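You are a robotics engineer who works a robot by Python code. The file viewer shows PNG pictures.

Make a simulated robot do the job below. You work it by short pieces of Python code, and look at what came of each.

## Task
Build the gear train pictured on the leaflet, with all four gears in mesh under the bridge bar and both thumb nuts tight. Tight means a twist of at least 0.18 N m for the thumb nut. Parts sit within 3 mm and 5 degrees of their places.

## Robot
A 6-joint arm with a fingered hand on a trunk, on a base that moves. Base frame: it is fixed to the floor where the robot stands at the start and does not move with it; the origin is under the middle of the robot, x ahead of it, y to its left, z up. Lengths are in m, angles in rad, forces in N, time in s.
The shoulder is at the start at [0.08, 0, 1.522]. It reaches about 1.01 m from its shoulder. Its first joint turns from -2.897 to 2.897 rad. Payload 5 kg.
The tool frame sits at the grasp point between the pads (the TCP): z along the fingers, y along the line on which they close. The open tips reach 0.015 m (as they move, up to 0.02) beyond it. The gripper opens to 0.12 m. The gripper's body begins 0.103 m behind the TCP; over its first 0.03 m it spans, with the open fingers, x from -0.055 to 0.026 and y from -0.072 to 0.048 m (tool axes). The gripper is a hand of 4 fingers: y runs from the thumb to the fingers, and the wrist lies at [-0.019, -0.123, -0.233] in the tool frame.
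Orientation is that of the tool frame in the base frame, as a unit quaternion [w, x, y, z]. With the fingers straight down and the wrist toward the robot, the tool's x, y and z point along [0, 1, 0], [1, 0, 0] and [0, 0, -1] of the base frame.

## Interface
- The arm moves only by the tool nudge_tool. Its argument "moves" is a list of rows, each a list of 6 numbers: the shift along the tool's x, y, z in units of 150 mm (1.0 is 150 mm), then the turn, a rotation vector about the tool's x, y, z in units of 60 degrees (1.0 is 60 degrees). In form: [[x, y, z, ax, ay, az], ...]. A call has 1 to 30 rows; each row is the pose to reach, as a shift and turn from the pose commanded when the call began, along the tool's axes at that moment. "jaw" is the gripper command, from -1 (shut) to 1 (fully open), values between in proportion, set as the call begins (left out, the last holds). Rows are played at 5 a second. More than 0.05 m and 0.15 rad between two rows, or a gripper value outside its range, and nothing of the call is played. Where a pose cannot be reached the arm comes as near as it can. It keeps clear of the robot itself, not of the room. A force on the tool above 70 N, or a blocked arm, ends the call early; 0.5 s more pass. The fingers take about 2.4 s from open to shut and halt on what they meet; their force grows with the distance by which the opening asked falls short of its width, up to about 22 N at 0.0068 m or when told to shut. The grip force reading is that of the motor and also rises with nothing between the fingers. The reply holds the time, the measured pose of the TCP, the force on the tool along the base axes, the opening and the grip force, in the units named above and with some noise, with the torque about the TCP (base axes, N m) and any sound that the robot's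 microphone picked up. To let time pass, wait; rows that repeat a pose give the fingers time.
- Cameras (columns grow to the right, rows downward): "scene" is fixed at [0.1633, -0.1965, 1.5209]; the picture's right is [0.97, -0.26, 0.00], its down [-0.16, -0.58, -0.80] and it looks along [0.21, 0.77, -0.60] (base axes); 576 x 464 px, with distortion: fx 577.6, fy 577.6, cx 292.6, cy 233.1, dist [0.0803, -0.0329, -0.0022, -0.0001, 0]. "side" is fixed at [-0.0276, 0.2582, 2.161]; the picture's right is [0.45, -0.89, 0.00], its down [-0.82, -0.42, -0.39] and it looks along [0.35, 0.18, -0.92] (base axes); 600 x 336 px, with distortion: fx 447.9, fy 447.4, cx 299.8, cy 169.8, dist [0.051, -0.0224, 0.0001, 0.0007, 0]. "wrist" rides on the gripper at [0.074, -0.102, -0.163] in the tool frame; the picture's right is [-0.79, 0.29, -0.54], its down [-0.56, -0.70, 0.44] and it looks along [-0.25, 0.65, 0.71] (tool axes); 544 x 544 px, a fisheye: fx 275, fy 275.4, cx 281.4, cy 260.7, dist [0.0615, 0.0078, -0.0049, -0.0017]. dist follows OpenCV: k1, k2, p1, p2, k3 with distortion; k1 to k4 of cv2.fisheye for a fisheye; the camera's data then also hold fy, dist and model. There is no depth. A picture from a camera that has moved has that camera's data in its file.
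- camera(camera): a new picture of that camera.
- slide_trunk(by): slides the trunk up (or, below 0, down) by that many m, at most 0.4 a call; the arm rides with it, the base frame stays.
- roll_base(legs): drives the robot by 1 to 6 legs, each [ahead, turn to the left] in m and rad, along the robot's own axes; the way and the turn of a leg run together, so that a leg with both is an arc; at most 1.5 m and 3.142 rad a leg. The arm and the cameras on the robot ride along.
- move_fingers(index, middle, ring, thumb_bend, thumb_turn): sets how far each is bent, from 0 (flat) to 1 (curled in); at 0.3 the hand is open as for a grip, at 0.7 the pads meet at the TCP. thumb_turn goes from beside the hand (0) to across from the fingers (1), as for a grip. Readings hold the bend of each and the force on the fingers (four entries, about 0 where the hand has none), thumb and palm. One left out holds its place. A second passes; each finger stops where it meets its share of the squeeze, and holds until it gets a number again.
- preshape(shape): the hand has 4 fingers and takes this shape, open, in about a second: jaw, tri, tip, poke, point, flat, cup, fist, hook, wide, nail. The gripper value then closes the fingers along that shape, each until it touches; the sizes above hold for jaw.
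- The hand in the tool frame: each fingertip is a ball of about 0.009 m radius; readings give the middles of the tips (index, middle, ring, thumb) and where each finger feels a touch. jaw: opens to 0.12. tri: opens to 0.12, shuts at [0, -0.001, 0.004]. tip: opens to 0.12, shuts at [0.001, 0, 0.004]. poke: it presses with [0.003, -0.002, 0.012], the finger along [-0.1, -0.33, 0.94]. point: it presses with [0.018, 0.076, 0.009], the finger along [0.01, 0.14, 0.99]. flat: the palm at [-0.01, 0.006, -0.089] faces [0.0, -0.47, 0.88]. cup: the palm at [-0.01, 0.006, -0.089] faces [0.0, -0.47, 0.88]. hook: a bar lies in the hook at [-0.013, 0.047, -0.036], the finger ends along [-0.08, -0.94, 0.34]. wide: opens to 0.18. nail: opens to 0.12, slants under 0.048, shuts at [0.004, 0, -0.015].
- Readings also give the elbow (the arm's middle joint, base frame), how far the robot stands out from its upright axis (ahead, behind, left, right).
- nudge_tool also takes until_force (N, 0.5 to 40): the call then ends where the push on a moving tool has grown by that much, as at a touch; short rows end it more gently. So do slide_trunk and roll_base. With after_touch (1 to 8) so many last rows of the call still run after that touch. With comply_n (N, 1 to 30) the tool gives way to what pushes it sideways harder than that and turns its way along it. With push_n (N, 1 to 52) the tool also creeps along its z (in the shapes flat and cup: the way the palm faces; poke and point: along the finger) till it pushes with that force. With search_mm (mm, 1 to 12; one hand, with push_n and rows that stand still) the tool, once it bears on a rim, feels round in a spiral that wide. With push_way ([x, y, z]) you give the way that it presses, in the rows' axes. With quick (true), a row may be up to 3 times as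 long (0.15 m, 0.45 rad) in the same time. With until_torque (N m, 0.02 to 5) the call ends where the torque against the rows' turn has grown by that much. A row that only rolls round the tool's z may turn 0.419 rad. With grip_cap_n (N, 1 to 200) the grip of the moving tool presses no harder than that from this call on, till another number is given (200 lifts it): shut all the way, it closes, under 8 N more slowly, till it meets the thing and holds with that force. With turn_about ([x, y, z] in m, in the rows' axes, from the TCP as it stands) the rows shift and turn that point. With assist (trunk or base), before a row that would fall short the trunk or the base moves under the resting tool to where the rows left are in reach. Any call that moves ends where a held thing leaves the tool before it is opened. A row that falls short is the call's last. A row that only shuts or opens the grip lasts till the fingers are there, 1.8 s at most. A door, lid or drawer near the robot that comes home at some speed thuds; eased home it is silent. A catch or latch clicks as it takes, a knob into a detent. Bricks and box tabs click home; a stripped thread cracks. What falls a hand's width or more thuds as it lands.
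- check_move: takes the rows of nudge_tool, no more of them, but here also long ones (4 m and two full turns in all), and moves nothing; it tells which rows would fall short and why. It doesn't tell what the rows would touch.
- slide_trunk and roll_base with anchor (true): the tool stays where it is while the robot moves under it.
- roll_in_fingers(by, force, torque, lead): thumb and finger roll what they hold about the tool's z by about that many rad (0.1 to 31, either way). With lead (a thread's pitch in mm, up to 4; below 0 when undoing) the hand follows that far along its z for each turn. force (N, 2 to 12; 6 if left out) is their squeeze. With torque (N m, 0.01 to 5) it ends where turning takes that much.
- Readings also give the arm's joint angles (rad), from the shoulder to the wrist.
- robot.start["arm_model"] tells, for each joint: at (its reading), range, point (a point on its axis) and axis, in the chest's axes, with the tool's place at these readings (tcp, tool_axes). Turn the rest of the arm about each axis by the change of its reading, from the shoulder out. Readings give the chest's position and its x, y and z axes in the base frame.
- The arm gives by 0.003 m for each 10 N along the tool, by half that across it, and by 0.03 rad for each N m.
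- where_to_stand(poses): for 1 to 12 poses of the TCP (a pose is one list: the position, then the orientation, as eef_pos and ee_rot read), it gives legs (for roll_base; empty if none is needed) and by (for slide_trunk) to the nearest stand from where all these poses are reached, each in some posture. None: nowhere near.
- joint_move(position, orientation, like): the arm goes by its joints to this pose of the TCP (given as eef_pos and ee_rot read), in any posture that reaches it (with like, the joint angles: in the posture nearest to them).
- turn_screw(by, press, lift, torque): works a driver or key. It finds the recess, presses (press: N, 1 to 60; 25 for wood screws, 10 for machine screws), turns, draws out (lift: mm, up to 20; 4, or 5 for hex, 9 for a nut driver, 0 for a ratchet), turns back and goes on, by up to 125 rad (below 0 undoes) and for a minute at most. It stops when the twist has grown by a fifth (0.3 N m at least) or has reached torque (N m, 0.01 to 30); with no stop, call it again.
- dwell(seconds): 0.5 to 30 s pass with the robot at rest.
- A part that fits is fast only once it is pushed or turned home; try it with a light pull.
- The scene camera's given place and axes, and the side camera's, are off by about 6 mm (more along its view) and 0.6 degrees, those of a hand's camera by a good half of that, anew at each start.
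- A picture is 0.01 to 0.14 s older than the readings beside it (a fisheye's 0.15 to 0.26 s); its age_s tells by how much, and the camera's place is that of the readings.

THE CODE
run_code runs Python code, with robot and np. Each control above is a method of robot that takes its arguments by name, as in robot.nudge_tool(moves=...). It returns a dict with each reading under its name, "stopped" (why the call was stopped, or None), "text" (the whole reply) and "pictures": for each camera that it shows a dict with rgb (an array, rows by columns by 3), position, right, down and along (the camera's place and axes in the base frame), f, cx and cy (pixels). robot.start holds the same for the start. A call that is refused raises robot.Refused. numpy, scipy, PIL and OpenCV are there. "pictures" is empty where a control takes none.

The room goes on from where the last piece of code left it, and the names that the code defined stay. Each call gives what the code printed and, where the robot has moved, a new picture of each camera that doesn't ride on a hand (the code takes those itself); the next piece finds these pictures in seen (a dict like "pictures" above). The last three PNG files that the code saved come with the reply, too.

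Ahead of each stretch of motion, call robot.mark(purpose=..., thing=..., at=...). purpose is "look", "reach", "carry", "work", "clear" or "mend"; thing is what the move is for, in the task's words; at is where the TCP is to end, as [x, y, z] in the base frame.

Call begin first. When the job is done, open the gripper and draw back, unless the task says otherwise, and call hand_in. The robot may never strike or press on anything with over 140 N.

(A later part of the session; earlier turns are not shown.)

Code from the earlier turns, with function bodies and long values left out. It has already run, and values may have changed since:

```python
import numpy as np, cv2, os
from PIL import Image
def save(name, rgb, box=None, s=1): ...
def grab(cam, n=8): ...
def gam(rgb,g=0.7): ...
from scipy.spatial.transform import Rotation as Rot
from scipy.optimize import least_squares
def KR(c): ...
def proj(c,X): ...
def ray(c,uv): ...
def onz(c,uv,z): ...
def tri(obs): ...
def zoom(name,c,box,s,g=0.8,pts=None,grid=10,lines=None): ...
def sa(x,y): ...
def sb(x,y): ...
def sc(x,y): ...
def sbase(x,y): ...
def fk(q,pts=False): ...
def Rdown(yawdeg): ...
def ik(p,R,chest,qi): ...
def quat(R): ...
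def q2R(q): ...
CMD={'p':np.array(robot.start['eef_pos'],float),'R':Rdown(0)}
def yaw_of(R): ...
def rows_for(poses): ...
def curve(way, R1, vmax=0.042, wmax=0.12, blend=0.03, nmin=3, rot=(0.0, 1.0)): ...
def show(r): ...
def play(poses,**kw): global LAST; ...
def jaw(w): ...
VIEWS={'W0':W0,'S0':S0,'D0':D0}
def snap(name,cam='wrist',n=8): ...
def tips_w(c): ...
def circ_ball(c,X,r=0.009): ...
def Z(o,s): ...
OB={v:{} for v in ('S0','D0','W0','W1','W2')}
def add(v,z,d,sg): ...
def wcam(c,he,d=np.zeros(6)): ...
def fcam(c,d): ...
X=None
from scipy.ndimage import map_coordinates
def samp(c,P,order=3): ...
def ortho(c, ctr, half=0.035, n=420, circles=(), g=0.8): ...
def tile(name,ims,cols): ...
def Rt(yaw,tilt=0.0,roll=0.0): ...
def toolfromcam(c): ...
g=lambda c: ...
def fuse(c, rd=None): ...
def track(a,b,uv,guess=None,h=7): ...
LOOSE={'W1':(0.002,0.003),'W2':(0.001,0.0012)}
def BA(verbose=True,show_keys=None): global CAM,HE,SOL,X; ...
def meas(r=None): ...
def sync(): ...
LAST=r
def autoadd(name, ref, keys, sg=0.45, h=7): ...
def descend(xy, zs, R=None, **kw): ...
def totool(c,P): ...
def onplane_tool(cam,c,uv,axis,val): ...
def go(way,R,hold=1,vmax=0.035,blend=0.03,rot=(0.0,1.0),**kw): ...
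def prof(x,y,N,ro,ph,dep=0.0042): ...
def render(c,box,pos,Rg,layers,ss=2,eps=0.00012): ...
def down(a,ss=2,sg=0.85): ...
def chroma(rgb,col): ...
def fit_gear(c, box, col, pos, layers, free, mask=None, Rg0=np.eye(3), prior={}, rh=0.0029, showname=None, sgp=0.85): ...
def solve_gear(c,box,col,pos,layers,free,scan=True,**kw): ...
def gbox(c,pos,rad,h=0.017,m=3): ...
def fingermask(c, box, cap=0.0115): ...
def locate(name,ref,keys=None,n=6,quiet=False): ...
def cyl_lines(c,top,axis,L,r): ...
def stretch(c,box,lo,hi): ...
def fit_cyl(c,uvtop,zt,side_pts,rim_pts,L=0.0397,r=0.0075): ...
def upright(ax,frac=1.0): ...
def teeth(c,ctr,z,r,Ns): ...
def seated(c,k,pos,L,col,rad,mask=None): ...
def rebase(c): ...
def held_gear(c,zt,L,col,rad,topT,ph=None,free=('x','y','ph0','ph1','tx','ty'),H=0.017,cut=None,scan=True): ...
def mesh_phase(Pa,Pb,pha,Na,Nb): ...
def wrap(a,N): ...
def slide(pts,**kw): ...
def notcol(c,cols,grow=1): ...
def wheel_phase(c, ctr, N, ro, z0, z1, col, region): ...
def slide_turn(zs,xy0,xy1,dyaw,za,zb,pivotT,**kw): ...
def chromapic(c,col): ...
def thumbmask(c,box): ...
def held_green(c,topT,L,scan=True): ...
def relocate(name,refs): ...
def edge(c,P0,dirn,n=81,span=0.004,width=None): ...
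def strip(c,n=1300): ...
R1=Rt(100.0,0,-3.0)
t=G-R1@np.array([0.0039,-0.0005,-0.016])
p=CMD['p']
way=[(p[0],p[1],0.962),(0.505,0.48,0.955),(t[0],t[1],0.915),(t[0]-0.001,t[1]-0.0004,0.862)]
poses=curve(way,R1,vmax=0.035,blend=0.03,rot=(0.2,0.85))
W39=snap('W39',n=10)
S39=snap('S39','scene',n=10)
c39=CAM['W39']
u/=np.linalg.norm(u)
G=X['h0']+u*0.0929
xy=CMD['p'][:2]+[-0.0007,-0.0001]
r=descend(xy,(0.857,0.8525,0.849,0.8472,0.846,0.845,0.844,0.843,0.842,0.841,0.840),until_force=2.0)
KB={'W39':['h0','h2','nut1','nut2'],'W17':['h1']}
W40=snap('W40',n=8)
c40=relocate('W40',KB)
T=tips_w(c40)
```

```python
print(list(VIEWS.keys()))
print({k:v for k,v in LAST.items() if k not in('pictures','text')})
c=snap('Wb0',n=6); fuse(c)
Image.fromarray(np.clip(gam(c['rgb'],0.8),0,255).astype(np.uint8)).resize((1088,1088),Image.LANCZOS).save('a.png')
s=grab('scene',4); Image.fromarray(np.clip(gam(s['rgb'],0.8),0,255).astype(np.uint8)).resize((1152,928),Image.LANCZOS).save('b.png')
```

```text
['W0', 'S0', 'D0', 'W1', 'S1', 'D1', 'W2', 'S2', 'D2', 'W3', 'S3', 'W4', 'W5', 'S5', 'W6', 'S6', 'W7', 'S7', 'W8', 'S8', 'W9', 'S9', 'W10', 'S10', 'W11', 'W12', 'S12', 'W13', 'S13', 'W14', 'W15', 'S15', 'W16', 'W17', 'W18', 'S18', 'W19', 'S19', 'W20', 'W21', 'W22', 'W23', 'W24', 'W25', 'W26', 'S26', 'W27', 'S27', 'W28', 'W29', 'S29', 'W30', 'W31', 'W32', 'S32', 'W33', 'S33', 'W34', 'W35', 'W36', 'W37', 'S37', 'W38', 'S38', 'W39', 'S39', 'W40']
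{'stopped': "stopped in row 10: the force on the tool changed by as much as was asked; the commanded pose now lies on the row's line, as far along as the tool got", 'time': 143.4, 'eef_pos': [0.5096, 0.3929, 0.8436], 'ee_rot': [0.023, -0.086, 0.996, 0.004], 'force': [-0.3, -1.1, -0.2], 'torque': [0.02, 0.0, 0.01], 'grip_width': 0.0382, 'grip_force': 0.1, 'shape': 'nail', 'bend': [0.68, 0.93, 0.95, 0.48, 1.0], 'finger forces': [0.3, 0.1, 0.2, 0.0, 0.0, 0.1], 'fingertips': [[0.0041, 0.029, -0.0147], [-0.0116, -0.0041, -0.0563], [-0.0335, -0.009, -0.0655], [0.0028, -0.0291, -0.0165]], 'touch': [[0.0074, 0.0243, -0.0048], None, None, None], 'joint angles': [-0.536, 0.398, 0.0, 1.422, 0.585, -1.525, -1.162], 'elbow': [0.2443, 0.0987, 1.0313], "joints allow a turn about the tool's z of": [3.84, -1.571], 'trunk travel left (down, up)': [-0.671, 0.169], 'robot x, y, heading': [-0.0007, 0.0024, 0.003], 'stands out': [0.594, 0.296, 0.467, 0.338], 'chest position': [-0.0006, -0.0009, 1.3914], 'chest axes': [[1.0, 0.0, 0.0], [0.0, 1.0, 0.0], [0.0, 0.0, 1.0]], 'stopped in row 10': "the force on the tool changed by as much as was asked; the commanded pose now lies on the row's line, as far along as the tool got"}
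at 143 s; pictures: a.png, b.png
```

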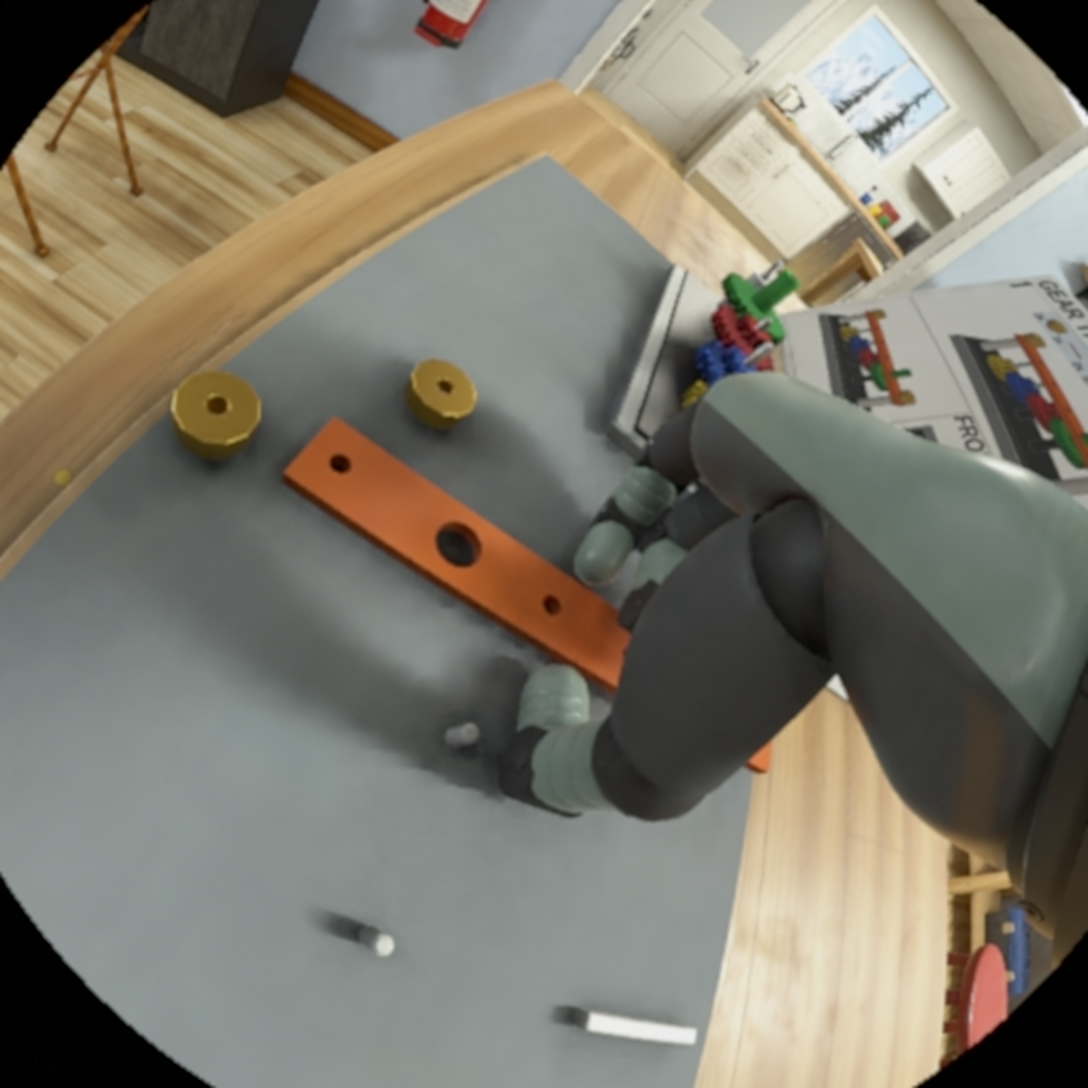

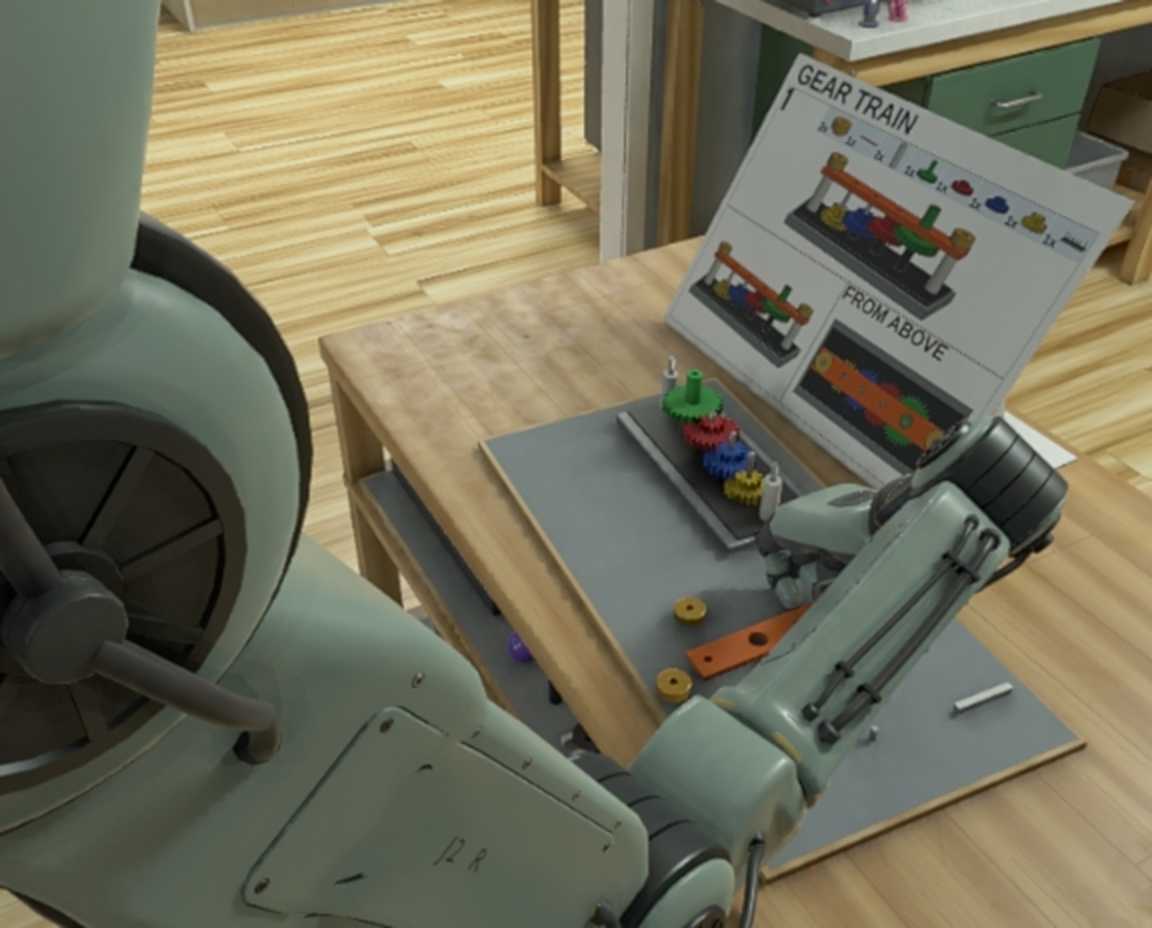

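```python
s=grab('scene',24)
zoom('a.png',s,(385,30,560,180),6,g=1.0,grid=0)
zoom('b.png',s,(335,110,500,250),6,g=1.0,grid=0)
```

```text
at 143 s; pictures: a.png, b.png
```

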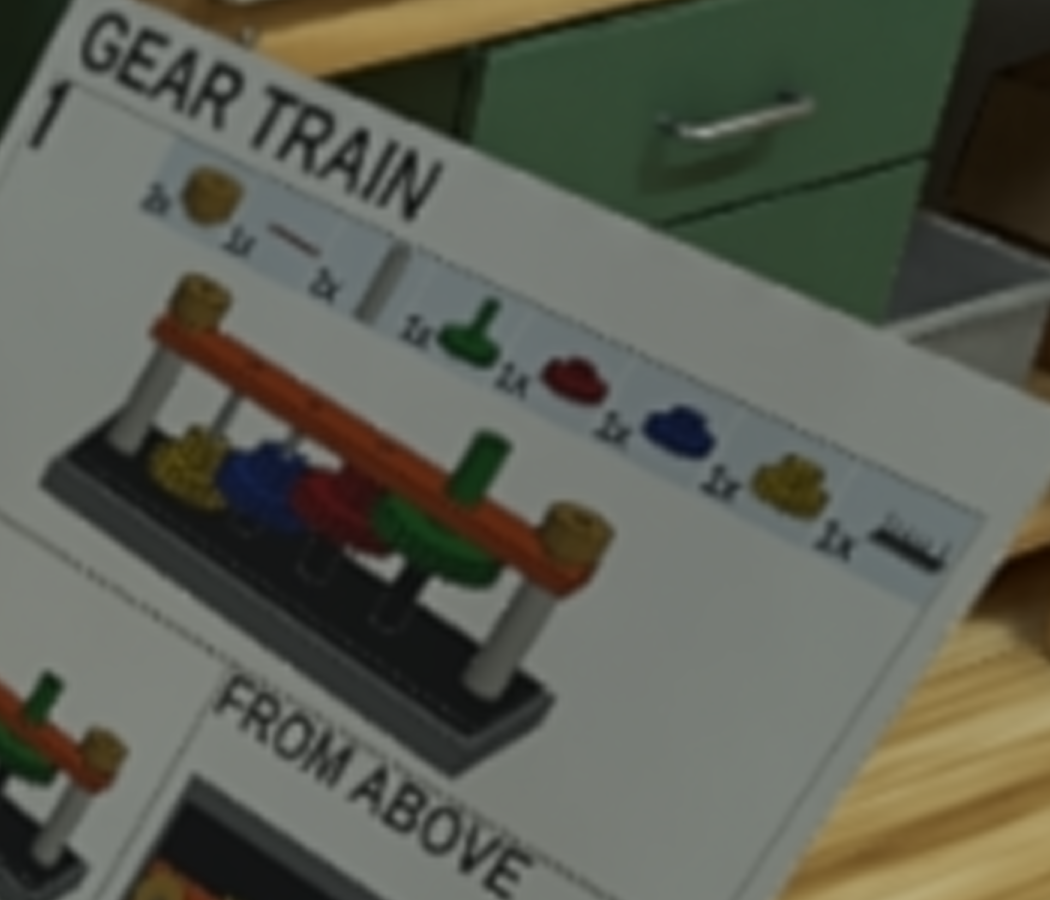

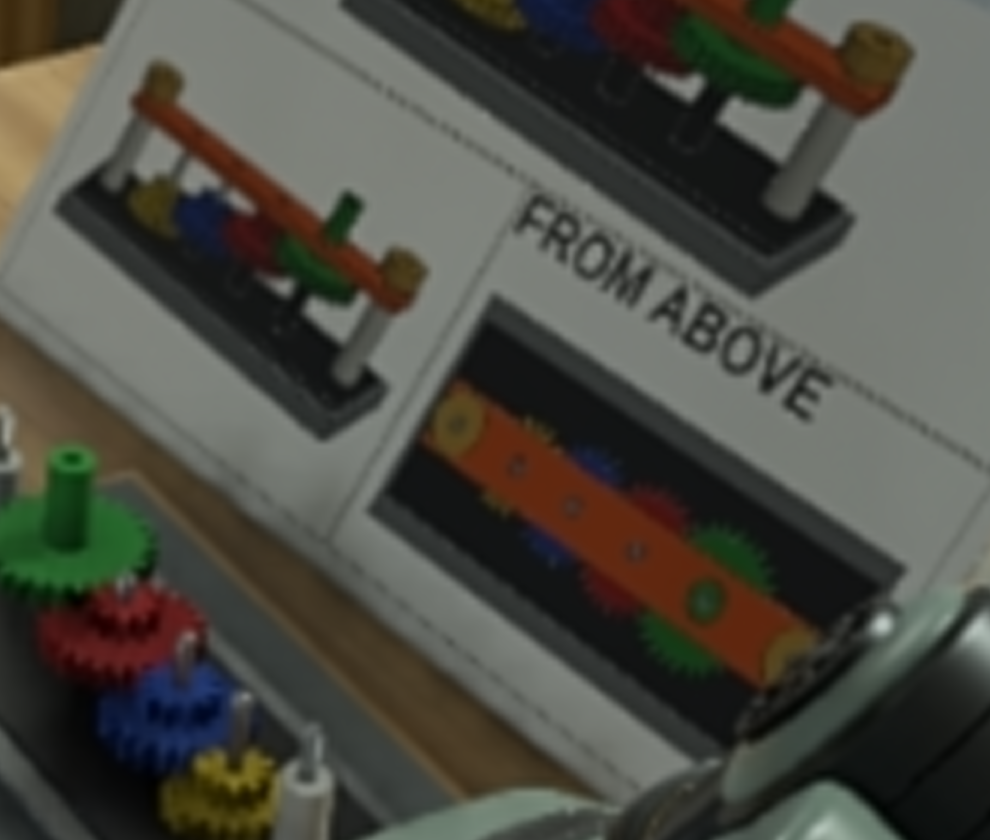

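```python
robot.mark(purpose='reach',thing='bridge bar',at=[0.508,0.392,0.844])
r=play([(CMD['p'],CMD['R'])]*5,jaw=-1,grip_cap_n=10,push_n=2)
print({k:r[k] for k in ['grip_width','grip_force','finger forces','fingertips','touch','force','torque']})
c=snap('Wb1',n=6); fuse(c)
zoom('a.png',c,(110,170,410,420),3.5)
```

```text
t 146.1 stop: None | pos [0.5097, 0.3933, 0.8431] cmd [0.5079 0.3922 0.8436] yaw 99.88 z [ 0.0471  0.0121 -0.9988] F [-0.2, 0.2, 2.9] T [-0.04, 0.0, -0.01] w 0.022 gf 10.4 ff [10.2, 0.1, 0.0, 0.0, 9.6, 0.0]
   >> mean force: [-0.38, 0.13, 2.06]
   >> touch: [[0.0039, 0.0134, -0.0153], -, -, [0.0036, -0.0152, -0.017]]
{'grip_width': 0.022, 'grip_force': 10.4, 'finger forces': [10.2, 0.1, 0.0, 0.0, 9.6, 0.0], 'fingertips': [[0.0044, 0.0198, -0.0153], [-0.0122, -0.0026, -0.0691], [-0.0327, -0.0053, -0.0785], [0.003, -0.0217, -0.0165]], 'touch': [[0.0039, 0.0134, -0.0153], None, None, [0.0036, -0.0152, -0.017]], 'force': [-0.2, 0.2, 2.9], 'torque': [-0.04, 0.0, -0.01]}
at 146 s; pictures: scene, side, a.png
```

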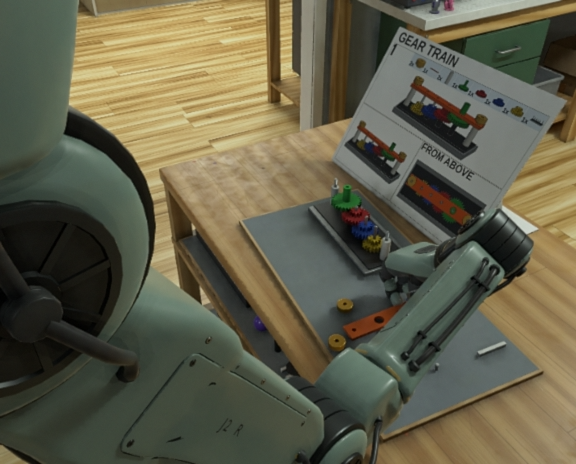

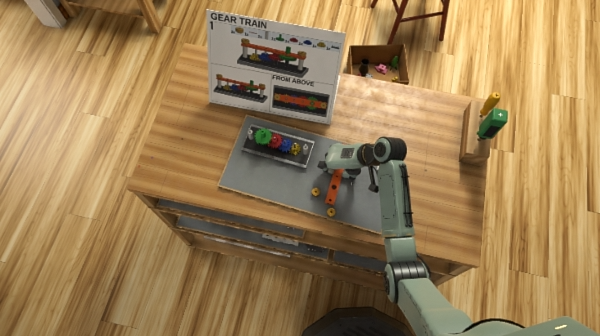

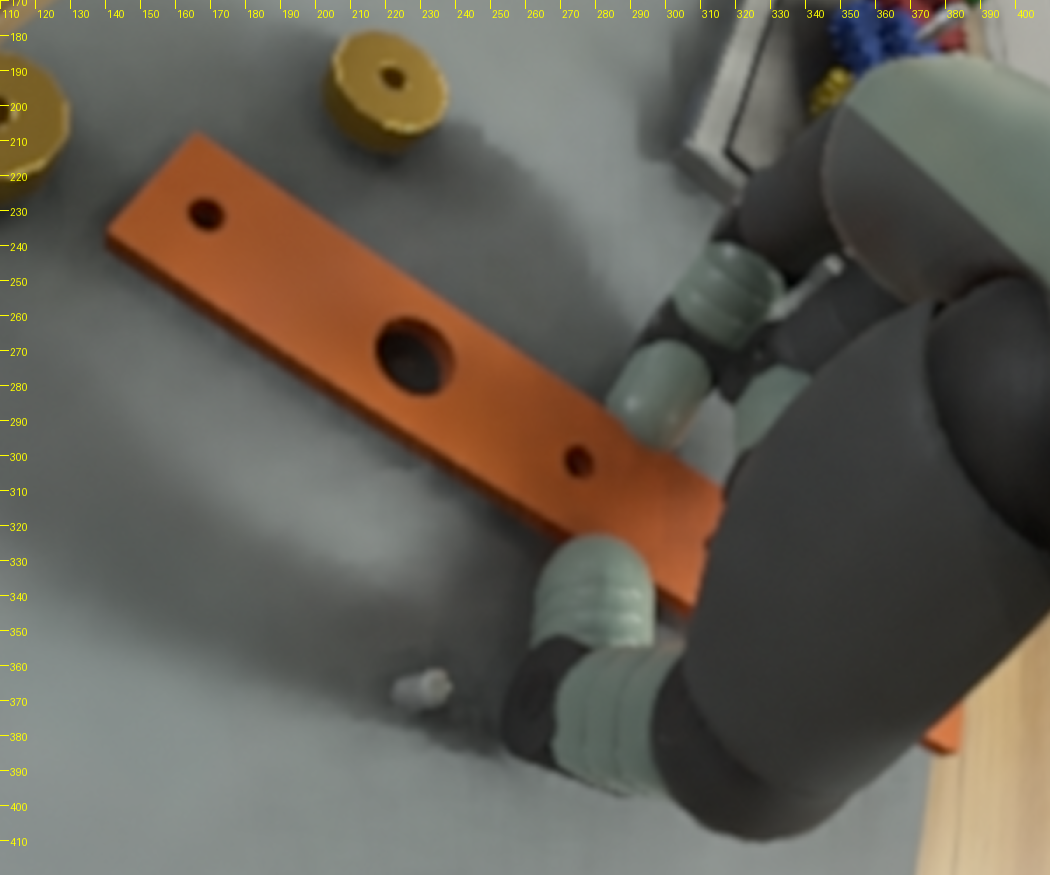

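```python
robot.mark(purpose='carry',thing='bridge bar',at=[0.504,0.604,0.925])
p=CMD['p'].copy()
r=play([(p+[0,0,dz],CMD['R']) for dz in (0.002,0.006,0.013,0.021,0.027,0.03,0.03,0.03)])
print({k:r[k] for k in ['grip_width','grip_force','finger forces','fingertips','touch','force','torque']})
c=snap('Wb2',n=6); fuse(c)
zoom('a.png',c,(110,170,410,420),3.5)
s=grab('scene',6); VIEWS['Sb2']=s
zoom('b.png',s,(310,240,480,380),6)
```

```text
t 147.7 stop: None | pos [0.5093, 0.3907, 0.8722] cmd [0.5079 0.3922 0.8736] yaw 99.87 z [ 0.0473  0.0101 -0.9988] F [-0.1, 1.0, 0.0] T [-0.03, -0.02, 0.01] w 0.0219 gf 10.1 ff [9.3, 0.0, 0.0, 0.1, 9.3, 0.0]
   >> mean force: [-0.22, 0.1, -0.38]
   >> touch: [[0.004, 0.0126, -0.0151], -, -, [0.0033, -0.0144, -0.0151]]
{'grip_width': 0.0219, 'grip_force': 10.1, 'finger forces': [9.3, 0.0, 0.0, 0.1, 9.3, 0.0], 'fingertips': [[0.0044, 0.0198, -0.0153], [-0.0122, -0.0026, -0.0691], [-0.0327, -0.0053, -0.0785], [0.0034, -0.0221, -0.0158]], 'touch': [[0.004, 0.0126, -0.0151], None, None, [0.0033, -0.0144, -0.0151]], 'force': [-0.1, 1.0, 0.0], 'torque': [-0.03, -0.02, 0.01]}
at 148 s; pictures: scene, side, a.png, b.png
```

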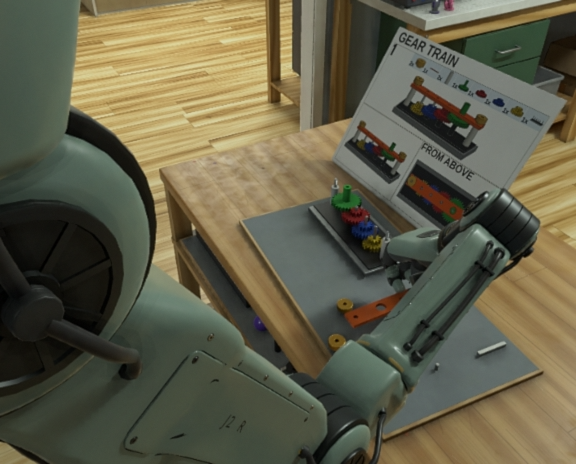

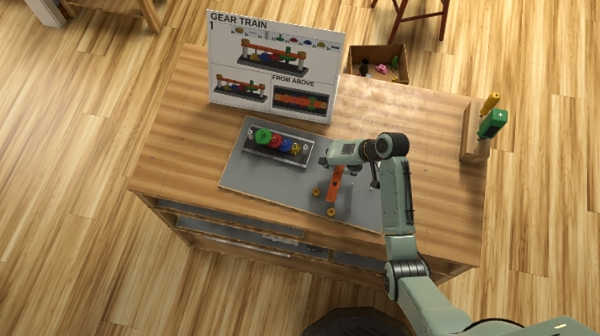

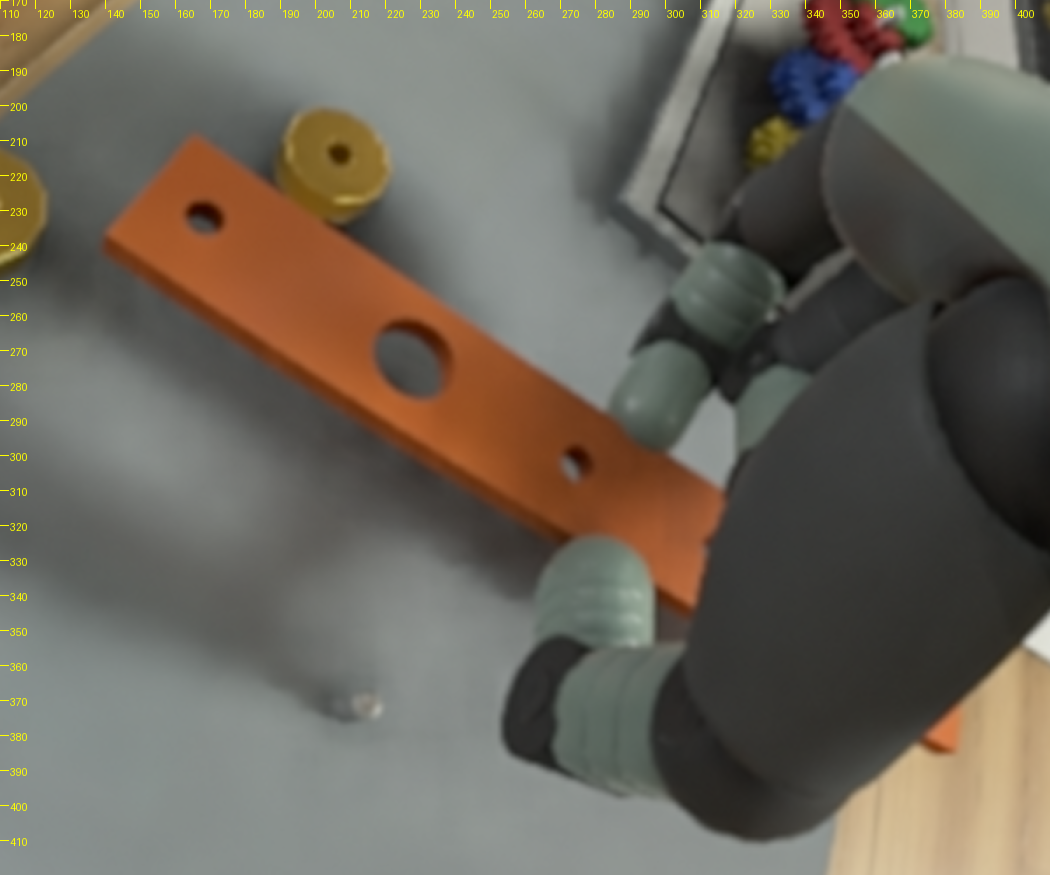

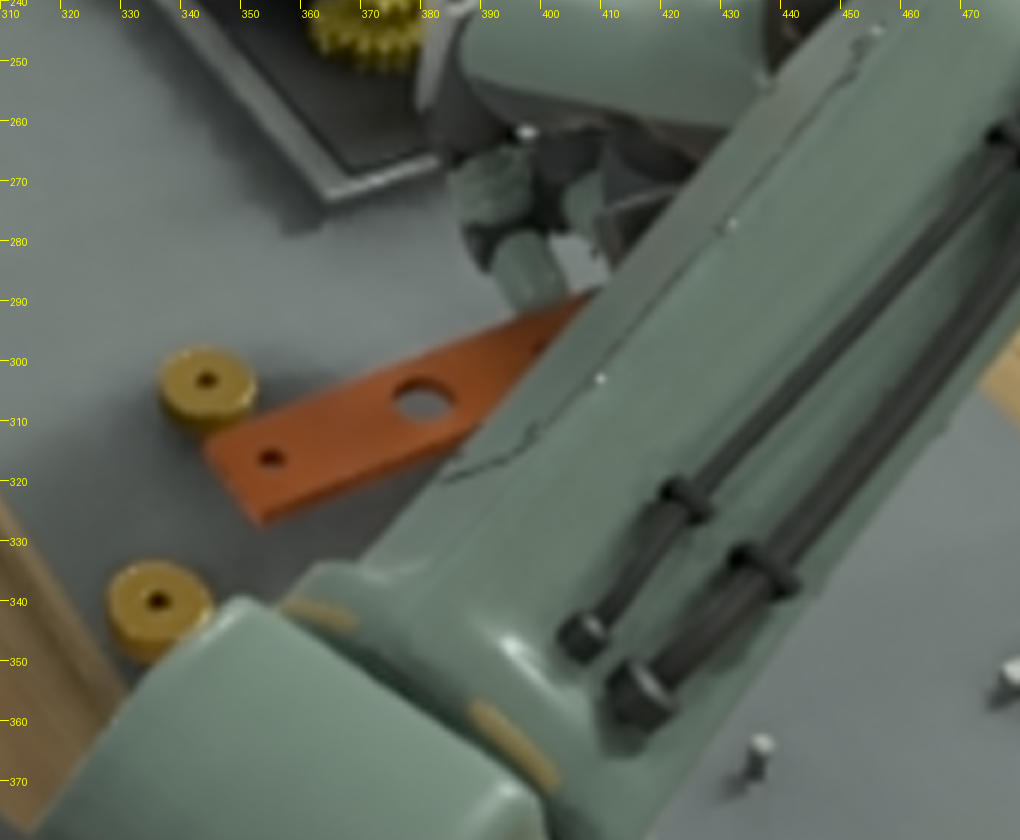

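```python
HS=np.array([0,0.0446,0.0818,0.1167,0.1488,0.1848])
BARM=dict(w=0.01425,s0=-0.012,s1=0.1968,t=0.005,r=0.003,R=0.00775)
# bar frame: origin at h0 on the top face, e1 along the bar (h0->h5), e3 up
def orange(rgb):
    rgb=rgb.astype(float); return (rgb[...,0]-rgb[...,2]*0.5-rgb[...,1]*0.5)
def barpts(M=BARM,n=28):
    E=[]
    for s in np.arange(M['s0']+0.003,M['s1']-0.002,0.003):
        E.append(('L',[s,M['w'],0],[0,1,0])); E.append(('Rr',[s,-M['w'],0],[0,-1,0]))
    for y in np.linspace(-M['w']+0.003,M['w']-0.003,8):
        E.append(('E0',[M['s0'],y,0],[-1,0,0])); E.append(('E1',[M['s1'],y,0],[1,0,0]))
    for i,s in enumerate(HS):
        r=M['R'] if i==1 else M['r']; m=n if i==1 else 12
        for a in np.linspace(0,2*np.pi,m,endpoint=False):
            E.append(('H%d'%i,[s+r*np.cos(a),r*np.sin(a),0],[-np.cos(a),-np.sin(a),0]))
    return [e[0] for e in E],np.array([e[1] for e in E]),np.array([e[2] for e in E],float)
def barlines(cam,o,Rb,M=BARM):
    t=np.linspace(0,2*np.pi,40); Ls=[]
    for dz in (0,-M['t']):
        q=[(M['s0'],M['w']),(M['s1'],M['w']),(M['s1'],-M['w']),(M['s0'],-M['w']),(M['s0'],M['w'])]
        P=np.vstack([np.linspace(q[i],q[i+1],30) for i in range(4)]); Ls.append(proj(cam,o+np.c_[P,np.full(len(P),dz)]@Rb.T))
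    for i,s in enumerate(HS):
        r=M['R'] if i==1 else M['r']; Ls.append(proj(cam,o+np.c_[s+r*np.cos(t),r*np.sin(t),0*t]@Rb.T))
    return Ls
e1=(X['h5']-X['h0'])/np.linalg.norm(X['h5']-X['h0']); e2=np.cross([0,0,1.],e1); e2/=np.linalg.norm(e2); Rb0=np.c_[e1,e2,np.cross(e1,e2)]
o0=G-e1*0.0929
c=VIEWS['Wb0']; cam=wcam(c,HE,np.r_[np.array([0.5085,0.3920,0.8441])-c['tcp'],0,0,0])
zoom('a.png',c,(130,190,400,400),4,lines=barlines(cam,o0,Rb0))
Rf=Rt(9.65); pf=np.array([0.5045,0.601,0.925])
print(robot.check_move(moves=rows_for([(np.array([0.506,0.5,0.94]),Rt(55)),(pf,Rf),(pf-[0,0,0.032],Rf)]))['text'])
```

```text
every row is in reach
fingertips at the last pose, as now bent (base frame): [[0.524, 0.608, 0.907], [0.505, 0.588, 0.962], [0.506, 0.567, 0.97], [0.483, 0.6, 0.909]]
at 148 s; pictures: scene, side, a.png
```

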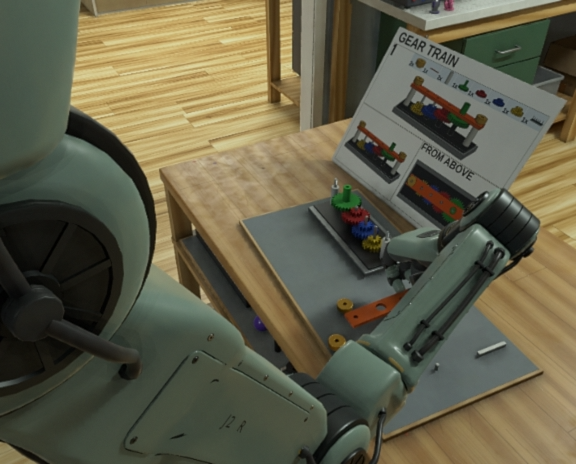

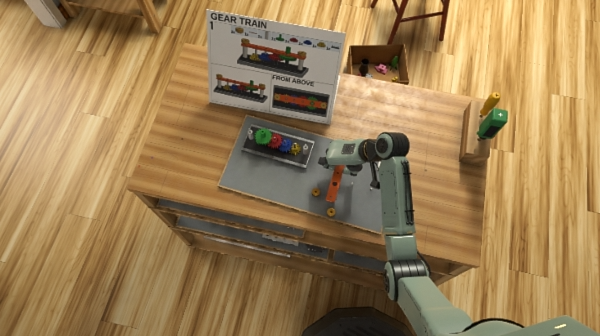

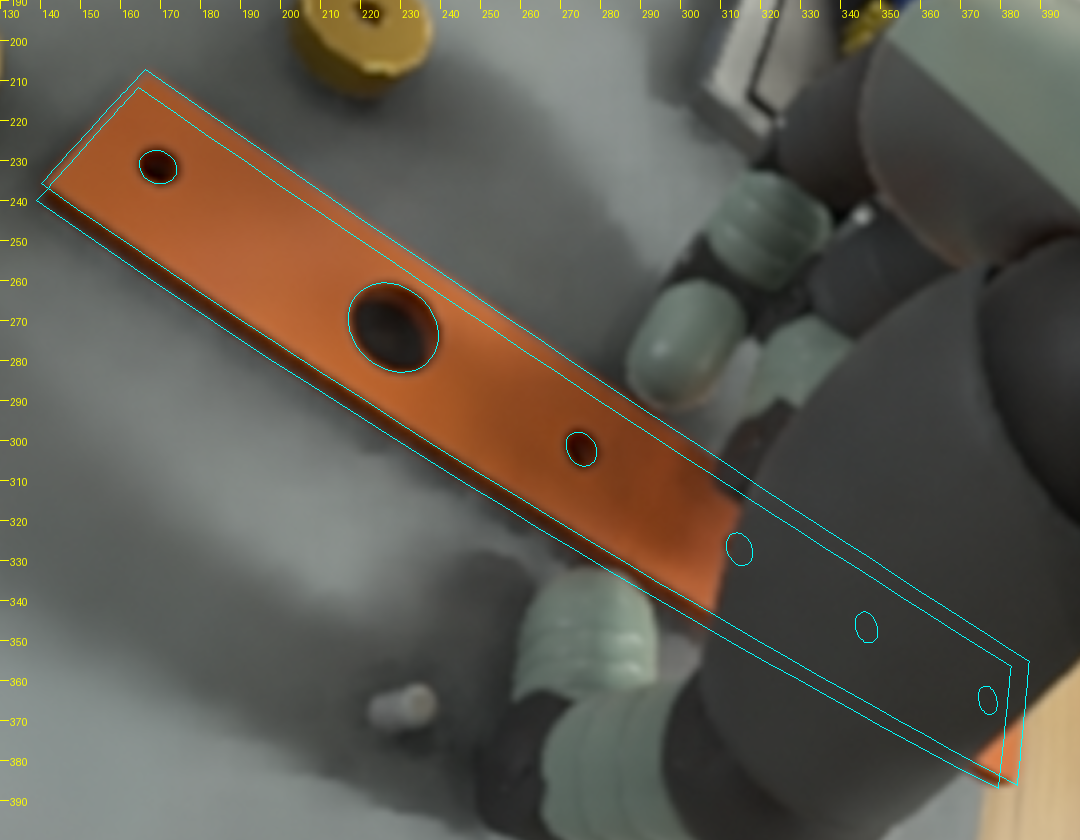

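```python
def edge_obs(cam,o,Rb,rng=2.5,thr=6):
    lab,P,N=barpts(); W=o+P@Rb.T; uv=proj(cam,W); T=np.cross([0,0,1.],N)
    tn=proj(cam,W+T@Rb.T*0.0003)-uv; nn=proj(cam,W+N@Rb.T*0.0003)-uv
    n=np.c_[tn[:,1],-tn[:,0]]; n/=np.linalg.norm(n,axis=1)[:,None]; n*=np.sign((n*nn).sum(1))[:,None]
    ts=np.arange(-rng-1,rng+1.01,0.1); Q=uv[:,None,:]+ts[None,:,None]*n[:,None,:]
    I=np.stack([map_coordinates(cam['rgb'][...,k],[Q[...,1],Q[...,0]],order=3,mode='nearest') for k in range(3)],-1)
    out=[]
    for i in range(len(P)):
        a=I[i,:6].mean(0)
        if not(a[0]>1.45*a[1] and a[1]>1.25*a[2] and a[0]<3.2*a[1] and a[0]>45): continue
        b=I[i,-6:].mean(0); d=a-b
        if np.linalg.norm(d)<18: continue
        f=I[i]@(d/np.linalg.norm(d)) if lab[i]!='Rr' else I[i,:,0]
        g=-np.gradient(f,0.1); j=10+np.argmax(g[10:-10])
        if g[j]<thr or j in(10,len(ts)-11): continue
        k=slice(j-7,j+8); w=np.clip(g[k]-0.6*g[j],0,None); t=(ts[k]*w).sum()/w.sum()
        out.append((i,uv[i]+n[i]*t,n[i]))
    return out
def fit_bar(cams,o,Rb,prior=(0.003,0.05),it=3,bias=None,verbose=True,sig=None):
    lab,P,N=barpts(); x=np.zeros(6); piv=np.array([0.0929,0,0])
    pose=lambda x:(lambda R:(o+Rb@piv+Rb@x[:3]-R@piv,R))(Rb@Rot.from_rotvec(x[3:]).as_matrix())
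    for k in range(it):
        obs=[edge_obs(c,*pose(x),rng=2.5 if k==0 else 1.5) for c in cams]
        def f(x):
            oo,R=pose(x); r=[]
            for j,(c,ob) in enumerate(zip(cams,obs)):
                idx=[q[0] for q in ob]; e=((proj(c,oo+P[idx]@R.T)-np.array([q[1] for q in ob]))*np.array([q[2] for q in ob])).sum(1)
                if bias is not None and j==0: e=e-np.array([bias.get(i,0) for i in idx])
                r.append(e/0.25)
            return np.r_[np.concatenate(r),x[:3]/prior[0],x[3:]/np.asarray(prior[1])]
        s=least_squares(f,x,loss='cauchy',x_scale=0.001); x=s.x
    if verbose: print('n',[len(q) for q in obs],'res',np.round(np.median(np.abs(s.fun[:-6]))*0.25,2),'d mm',np.round(x[:3]*1000,2),'deg',np.round(np.degrees(x[3:]),2),'sd',np.round(np.sqrt(np.diag(np.linalg.inv(s.jac.T@s.jac)))*[1e3,1e3,1e3,57,57,57],2))
    return pose(x)
c=VIEWS['Wb0']; cam0=wcam(c,HE,np.r_[np.array([0.5085,0.3920,0.8441])-c['tcp'],0,0,0])
oA,RA=fit_bar([cam0],o0,Rb0)
def intool(cam,o,Rb): return (o-cam['tcp'])@cam['R'],cam['R'].T@Rb
def inworld(cam,ot,Rbt): return cam['tcp']+cam['R']@ot,cam['R']@Rbt
ot,Rbt=intool(cam0,o0,Rb0); print('map',np.round(ot,4),np.round(Rbt,3))
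ot,Rbt=intool(cam0,oA,RA); print('fit',np.round(ot,4),np.round(Rbt,3))
for nm in ['Wb1','Wb2']:
    cam=wcam(VIEWS[nm],HE); o,Rb=fit_bar([cam],*inworld(cam,ot,Rbt)); a,b=intool(cam,o,Rb); print(nm,np.round(a,4),np.round(a+b[:,0]*0.0929,4),np.round(a+b[:,0]*0.1848,4),np.round(b,3))
BT=(a,b)
zoom('a.png',VIEWS['Wb2'],(130,190,400,400),4,lines=barlines(cam,o,Rb))
```

```text
n [151] res 0.08 d mm [ 0.22  0.34 -0.34] deg [-0.02  0.17  0.03] sd [0.05 0.1  0.13 0.17 0.1  0.07]
map [ 0.0964 -0.0002 -0.0163] [[-1.     0.001  0.003]
 [ 0.001  1.     0.004]
 [-0.003  0.004 -1.   ]]
fit [ 0.0962  0.0001 -0.0163] [[-1.     0.002 -0.   ]
 [ 0.002  1.     0.004]
 [ 0.     0.004 -1.   ]]
n [146] res 0.09 d mm [-0.3  -0.24  0.46] deg [-0.47  0.13  0.28] sd [0.05 0.11 0.14 0.19 0.1  0.08]
Wb1 [ 0.0965 -0.0006 -0.017 ] [ 0.0036 -0.     -0.0168] [-0.0883  0.0006 -0.0165] [[-1.     0.007 -0.002]
 [ 0.007  1.     0.012]
 [ 0.002  0.012 -1.   ]]
n [147] res 0.17 d mm [-0.22 -0.16 -0.36] deg [-1.06  0.33  0.52] sd [0.06 0.11 0.16 0.23 0.12 0.09]
Wb2 [ 0.0964 -0.001  -0.0165] [ 0.0035  0.0001 -0.0159] [-0.0884  0.0011 -0.0154] [[-1.     0.011 -0.006]
 [ 0.011  1.     0.023]
 [ 0.006  0.023 -1.   ]]
at 148 s; pictures: a.png
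```

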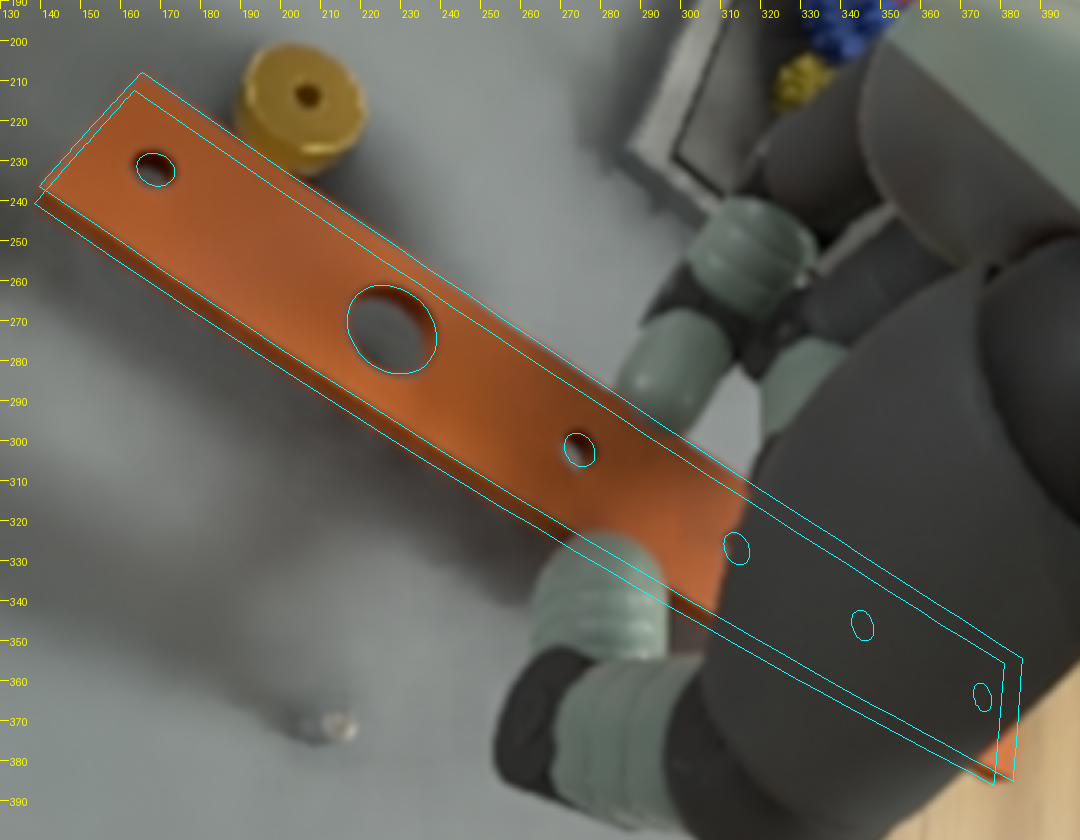

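```python
def bar_target(ot,Rbt,ztop):
    e1=X['p5']-X['p0']; e1[2]=0; e1/=np.linalg.norm(e1); e3=np.array([0,0,1.]); Rw=np.c_[e1,np.cross(e3,e1),e3]
    ow=np.r_[(X['p0'][:2]+X['p5'][:2])/2-e1[:2]*HS[5]/2,ztop]
    R=Rw@Rbt.T; return ow-R@ot,R
Rbt=BT[1]@Rot.from_rotvec([np.radians(0.5),0,0]).as_matrix()
pT,RT=bar_target(BT[0],Rbt,0.9415); print(pT,np.round(RT,3),np.degrees(np.arctan2(RT[1,1],RT[0,1])))
pc=pT-np.array([0.001,0.0004,-0.0005])
robot.mark(purpose='carry',thing='bridge bar',at=list(map(float,np.round(pc,3))))
r=go([[0.508,0.405,0.941],[pc[0],pc[1]-0.005,0.941],pc],RT,hold=3,vmax=0.025,blend=0.04,rot=(0.1,0.9))
print({k:r[k] for k in ['grip_width','grip_force','finger forces','fingertips','touch','force','torque','joint angles']})
c=snap('Wb3',n=8); fuse(c)
s=grab('scene',8); VIEWS['Sb3']=s
zoom('a.png',c,(110,130,430,420),3.4)
zoom('b.png',s,(300,140,430,280),7)
```

```text
[0.50447823 0.60021845 0.92559439] [[-0.157  0.988  0.015]
 [ 0.988  0.157 -0.003]
 [-0.006  0.014 -1.   ]] 9.027615485529791
t 152.6 stop: None | pos [0.5047, 0.5996, 0.9246] cmd [0.5035 0.5998 0.9261] yaw 9.08 z [ 7.2e-03 -8.0e-04 -1.0e+00] F [-0.1, 0.4, 0.2] T [0.01, 0.01, -0.01] w 0.022 gf 9.6 ff [9.3, 0.0, 0.1, 0.1, 9.3, 0.0]
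   >> mean force: [-0.08, 0.05, -0.64]
   >> touch: [[0.0042, 0.0126, -0.0153], -, -, [0.003, -0.0152, -0.016]]
{'grip_width': 0.022, 'grip_force': 9.6, 'finger forces': [9.3, 0.0, 0.1, 0.1, 9.3, 0.0], 'fingertips': [[0.0044, 0.0198, -0.0153], [-0.0122, -0.0026, -0.0691], [-0.0327, -0.0053, -0.0785], [0.0034, -0.0221, -0.0158]], 'touch': [[0.0042, 0.0126, -0.0153], None, None, [0.003, -0.0152, -0.016]], 'force': [-0.1, 0.4, 0.2], 'torque': [0.01, 0.01, -0.01], 'joint angles': [-1.075, 0.726, 0.0, 1.093, -0.513, -1.405, 0.894]}
at 153 s; pictures: scene, side, a.png, b.png
```

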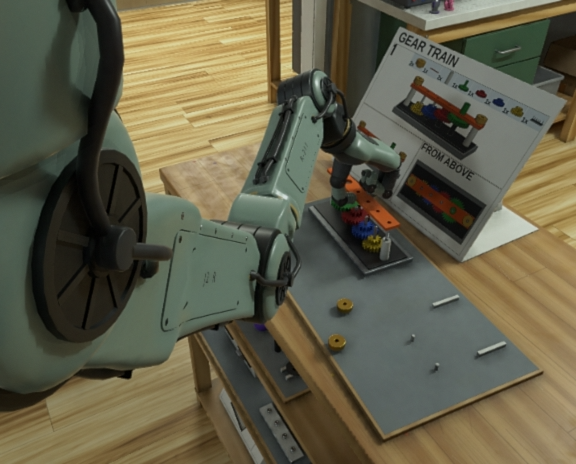

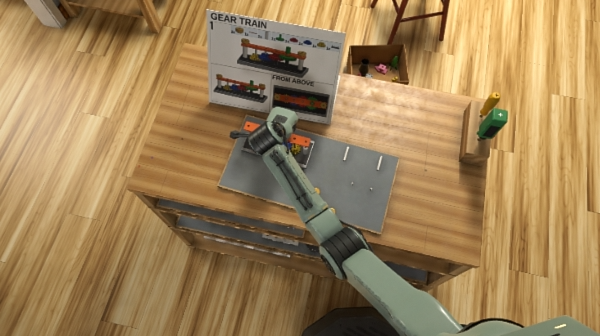

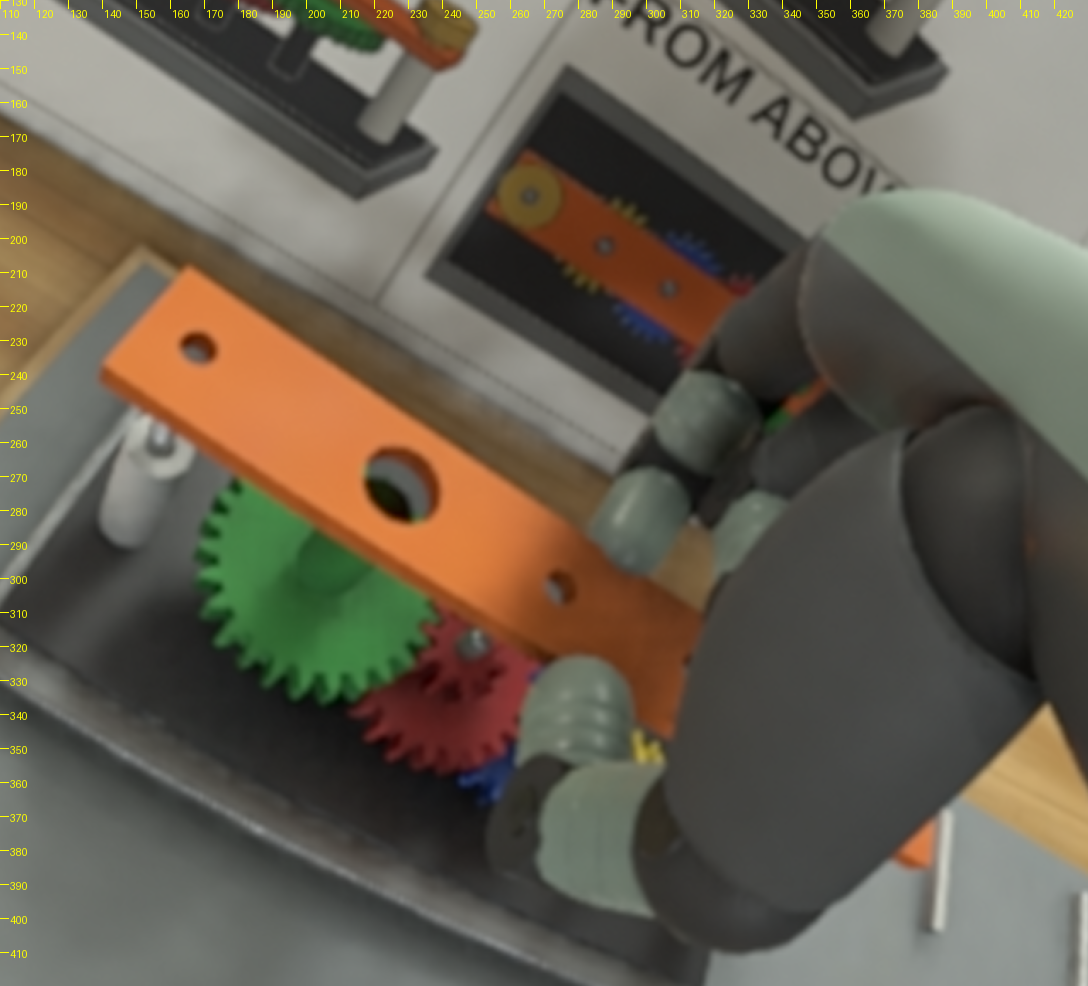

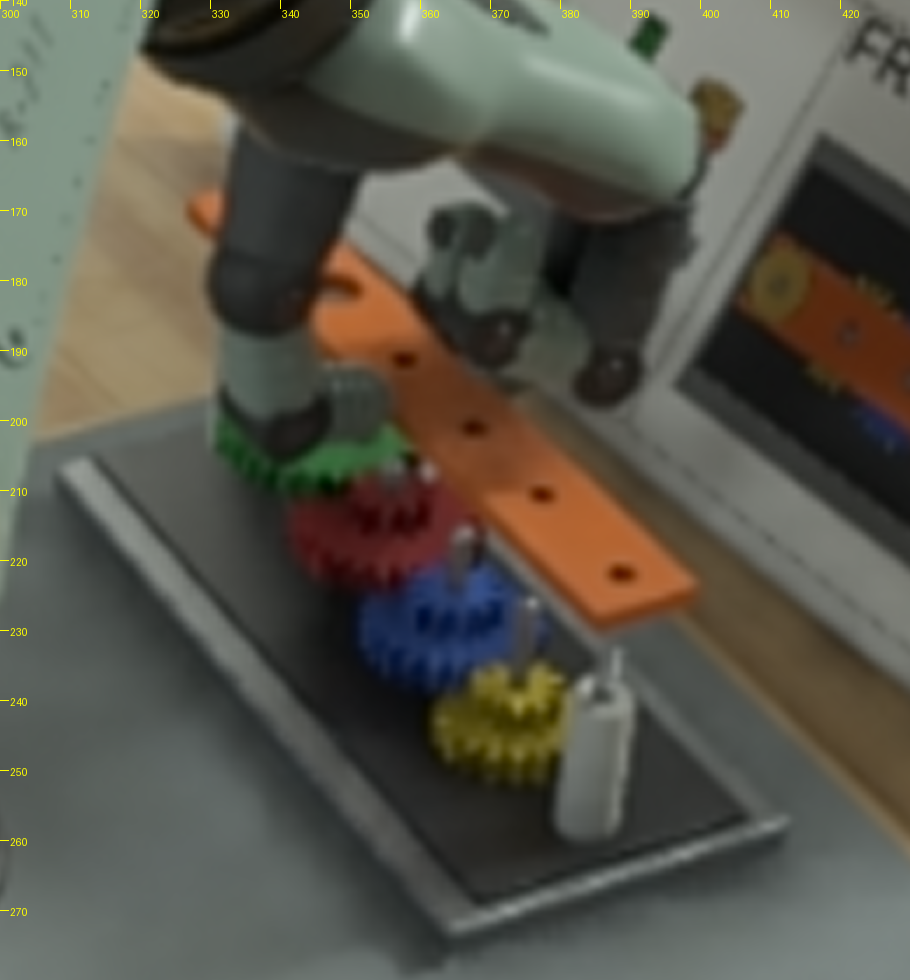

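```python
c=VIEWS['Wb3']; cam=wcam(c,HE)
ks=[k for k in X if k[0] in 'LTBicp']
uv=proj(cam,np.array([X[k] for k in ks])); print(dict(zip(ks,np.round(uv).tolist())))
zoom('a.png',c,(0,0,544,544),2,pts=uv,grid=50)
print({n:list(OB[n]) for n in ['W4','W7','W10','W18']})
```

```text
{'BL': [236.0, 210.0], 'BR': [353.0, 284.0], 'LH': [345.0, 240.0], 'LL': [266.0, 186.0], 'LR': [366.0, 255.0], 'TL': [278.0, 148.0], 'TR': [393.0, 236.0], 'cA': [98.0, 319.0], 'cB': [315.0, 430.0], 'cC': [333.0, 344.0], 'cD': [159.0, 234.0], 'iA': [109.0, 310.0], 'iB': [318.0, 420.0], 'iC': [333.0, 349.0], 'iD': [161.0, 241.0], 'p0': [162.0, 247.0], 'p1': [211.0, 290.0], 'p2': [253.0, 316.0], 'p3': [289.0, 337.0], 'p4': [319.0, 354.0], 'p5': [359.0, 368.0]}
{'W4': ['p0', 'p1', 'p2', 'p3', 'p4', 'p5', 'b0', 'b5', 'b4', 'iA', 'iB', 'iC', 'iD', 'cA', 'cB', 'cC', 'h2', 'h1', 'h0', 'nut1', 'sp1', 'sp2', 'green', 'blue', 'yellow', 'LL', 'LR', 'LH', 'TL', 'TR', 'BR', 'BL'], 'W7': ['p0', 'p1', 'p2', 'p3', 'p5', 'b0', 'b4', 'b5', 'iA', 'iB', 'iC', 'cB', 'cC', 'h1', 'h0', 'nut1', 'sp1', 'sp2', 'green', 'blue', 'LL', 'LR', 'LH', 'TL', 'BL', 'BR', 'yellow2'], 'W10': ['iA', 'iB', 'iD', 'nut1', 'h2', 'LL', 'TL', 'BL', 'h3', 'h4', 'p0', 'p1', 'p2', 'p3', 'b0', 'b4', 'h5', 'green'], 'W18': ['p2', 'p3', 'p4', 'p5', 'b0', 'iA', 'iB', 'iC', 'LH', 'LR']}
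at 153 s; pictures: a.png
```

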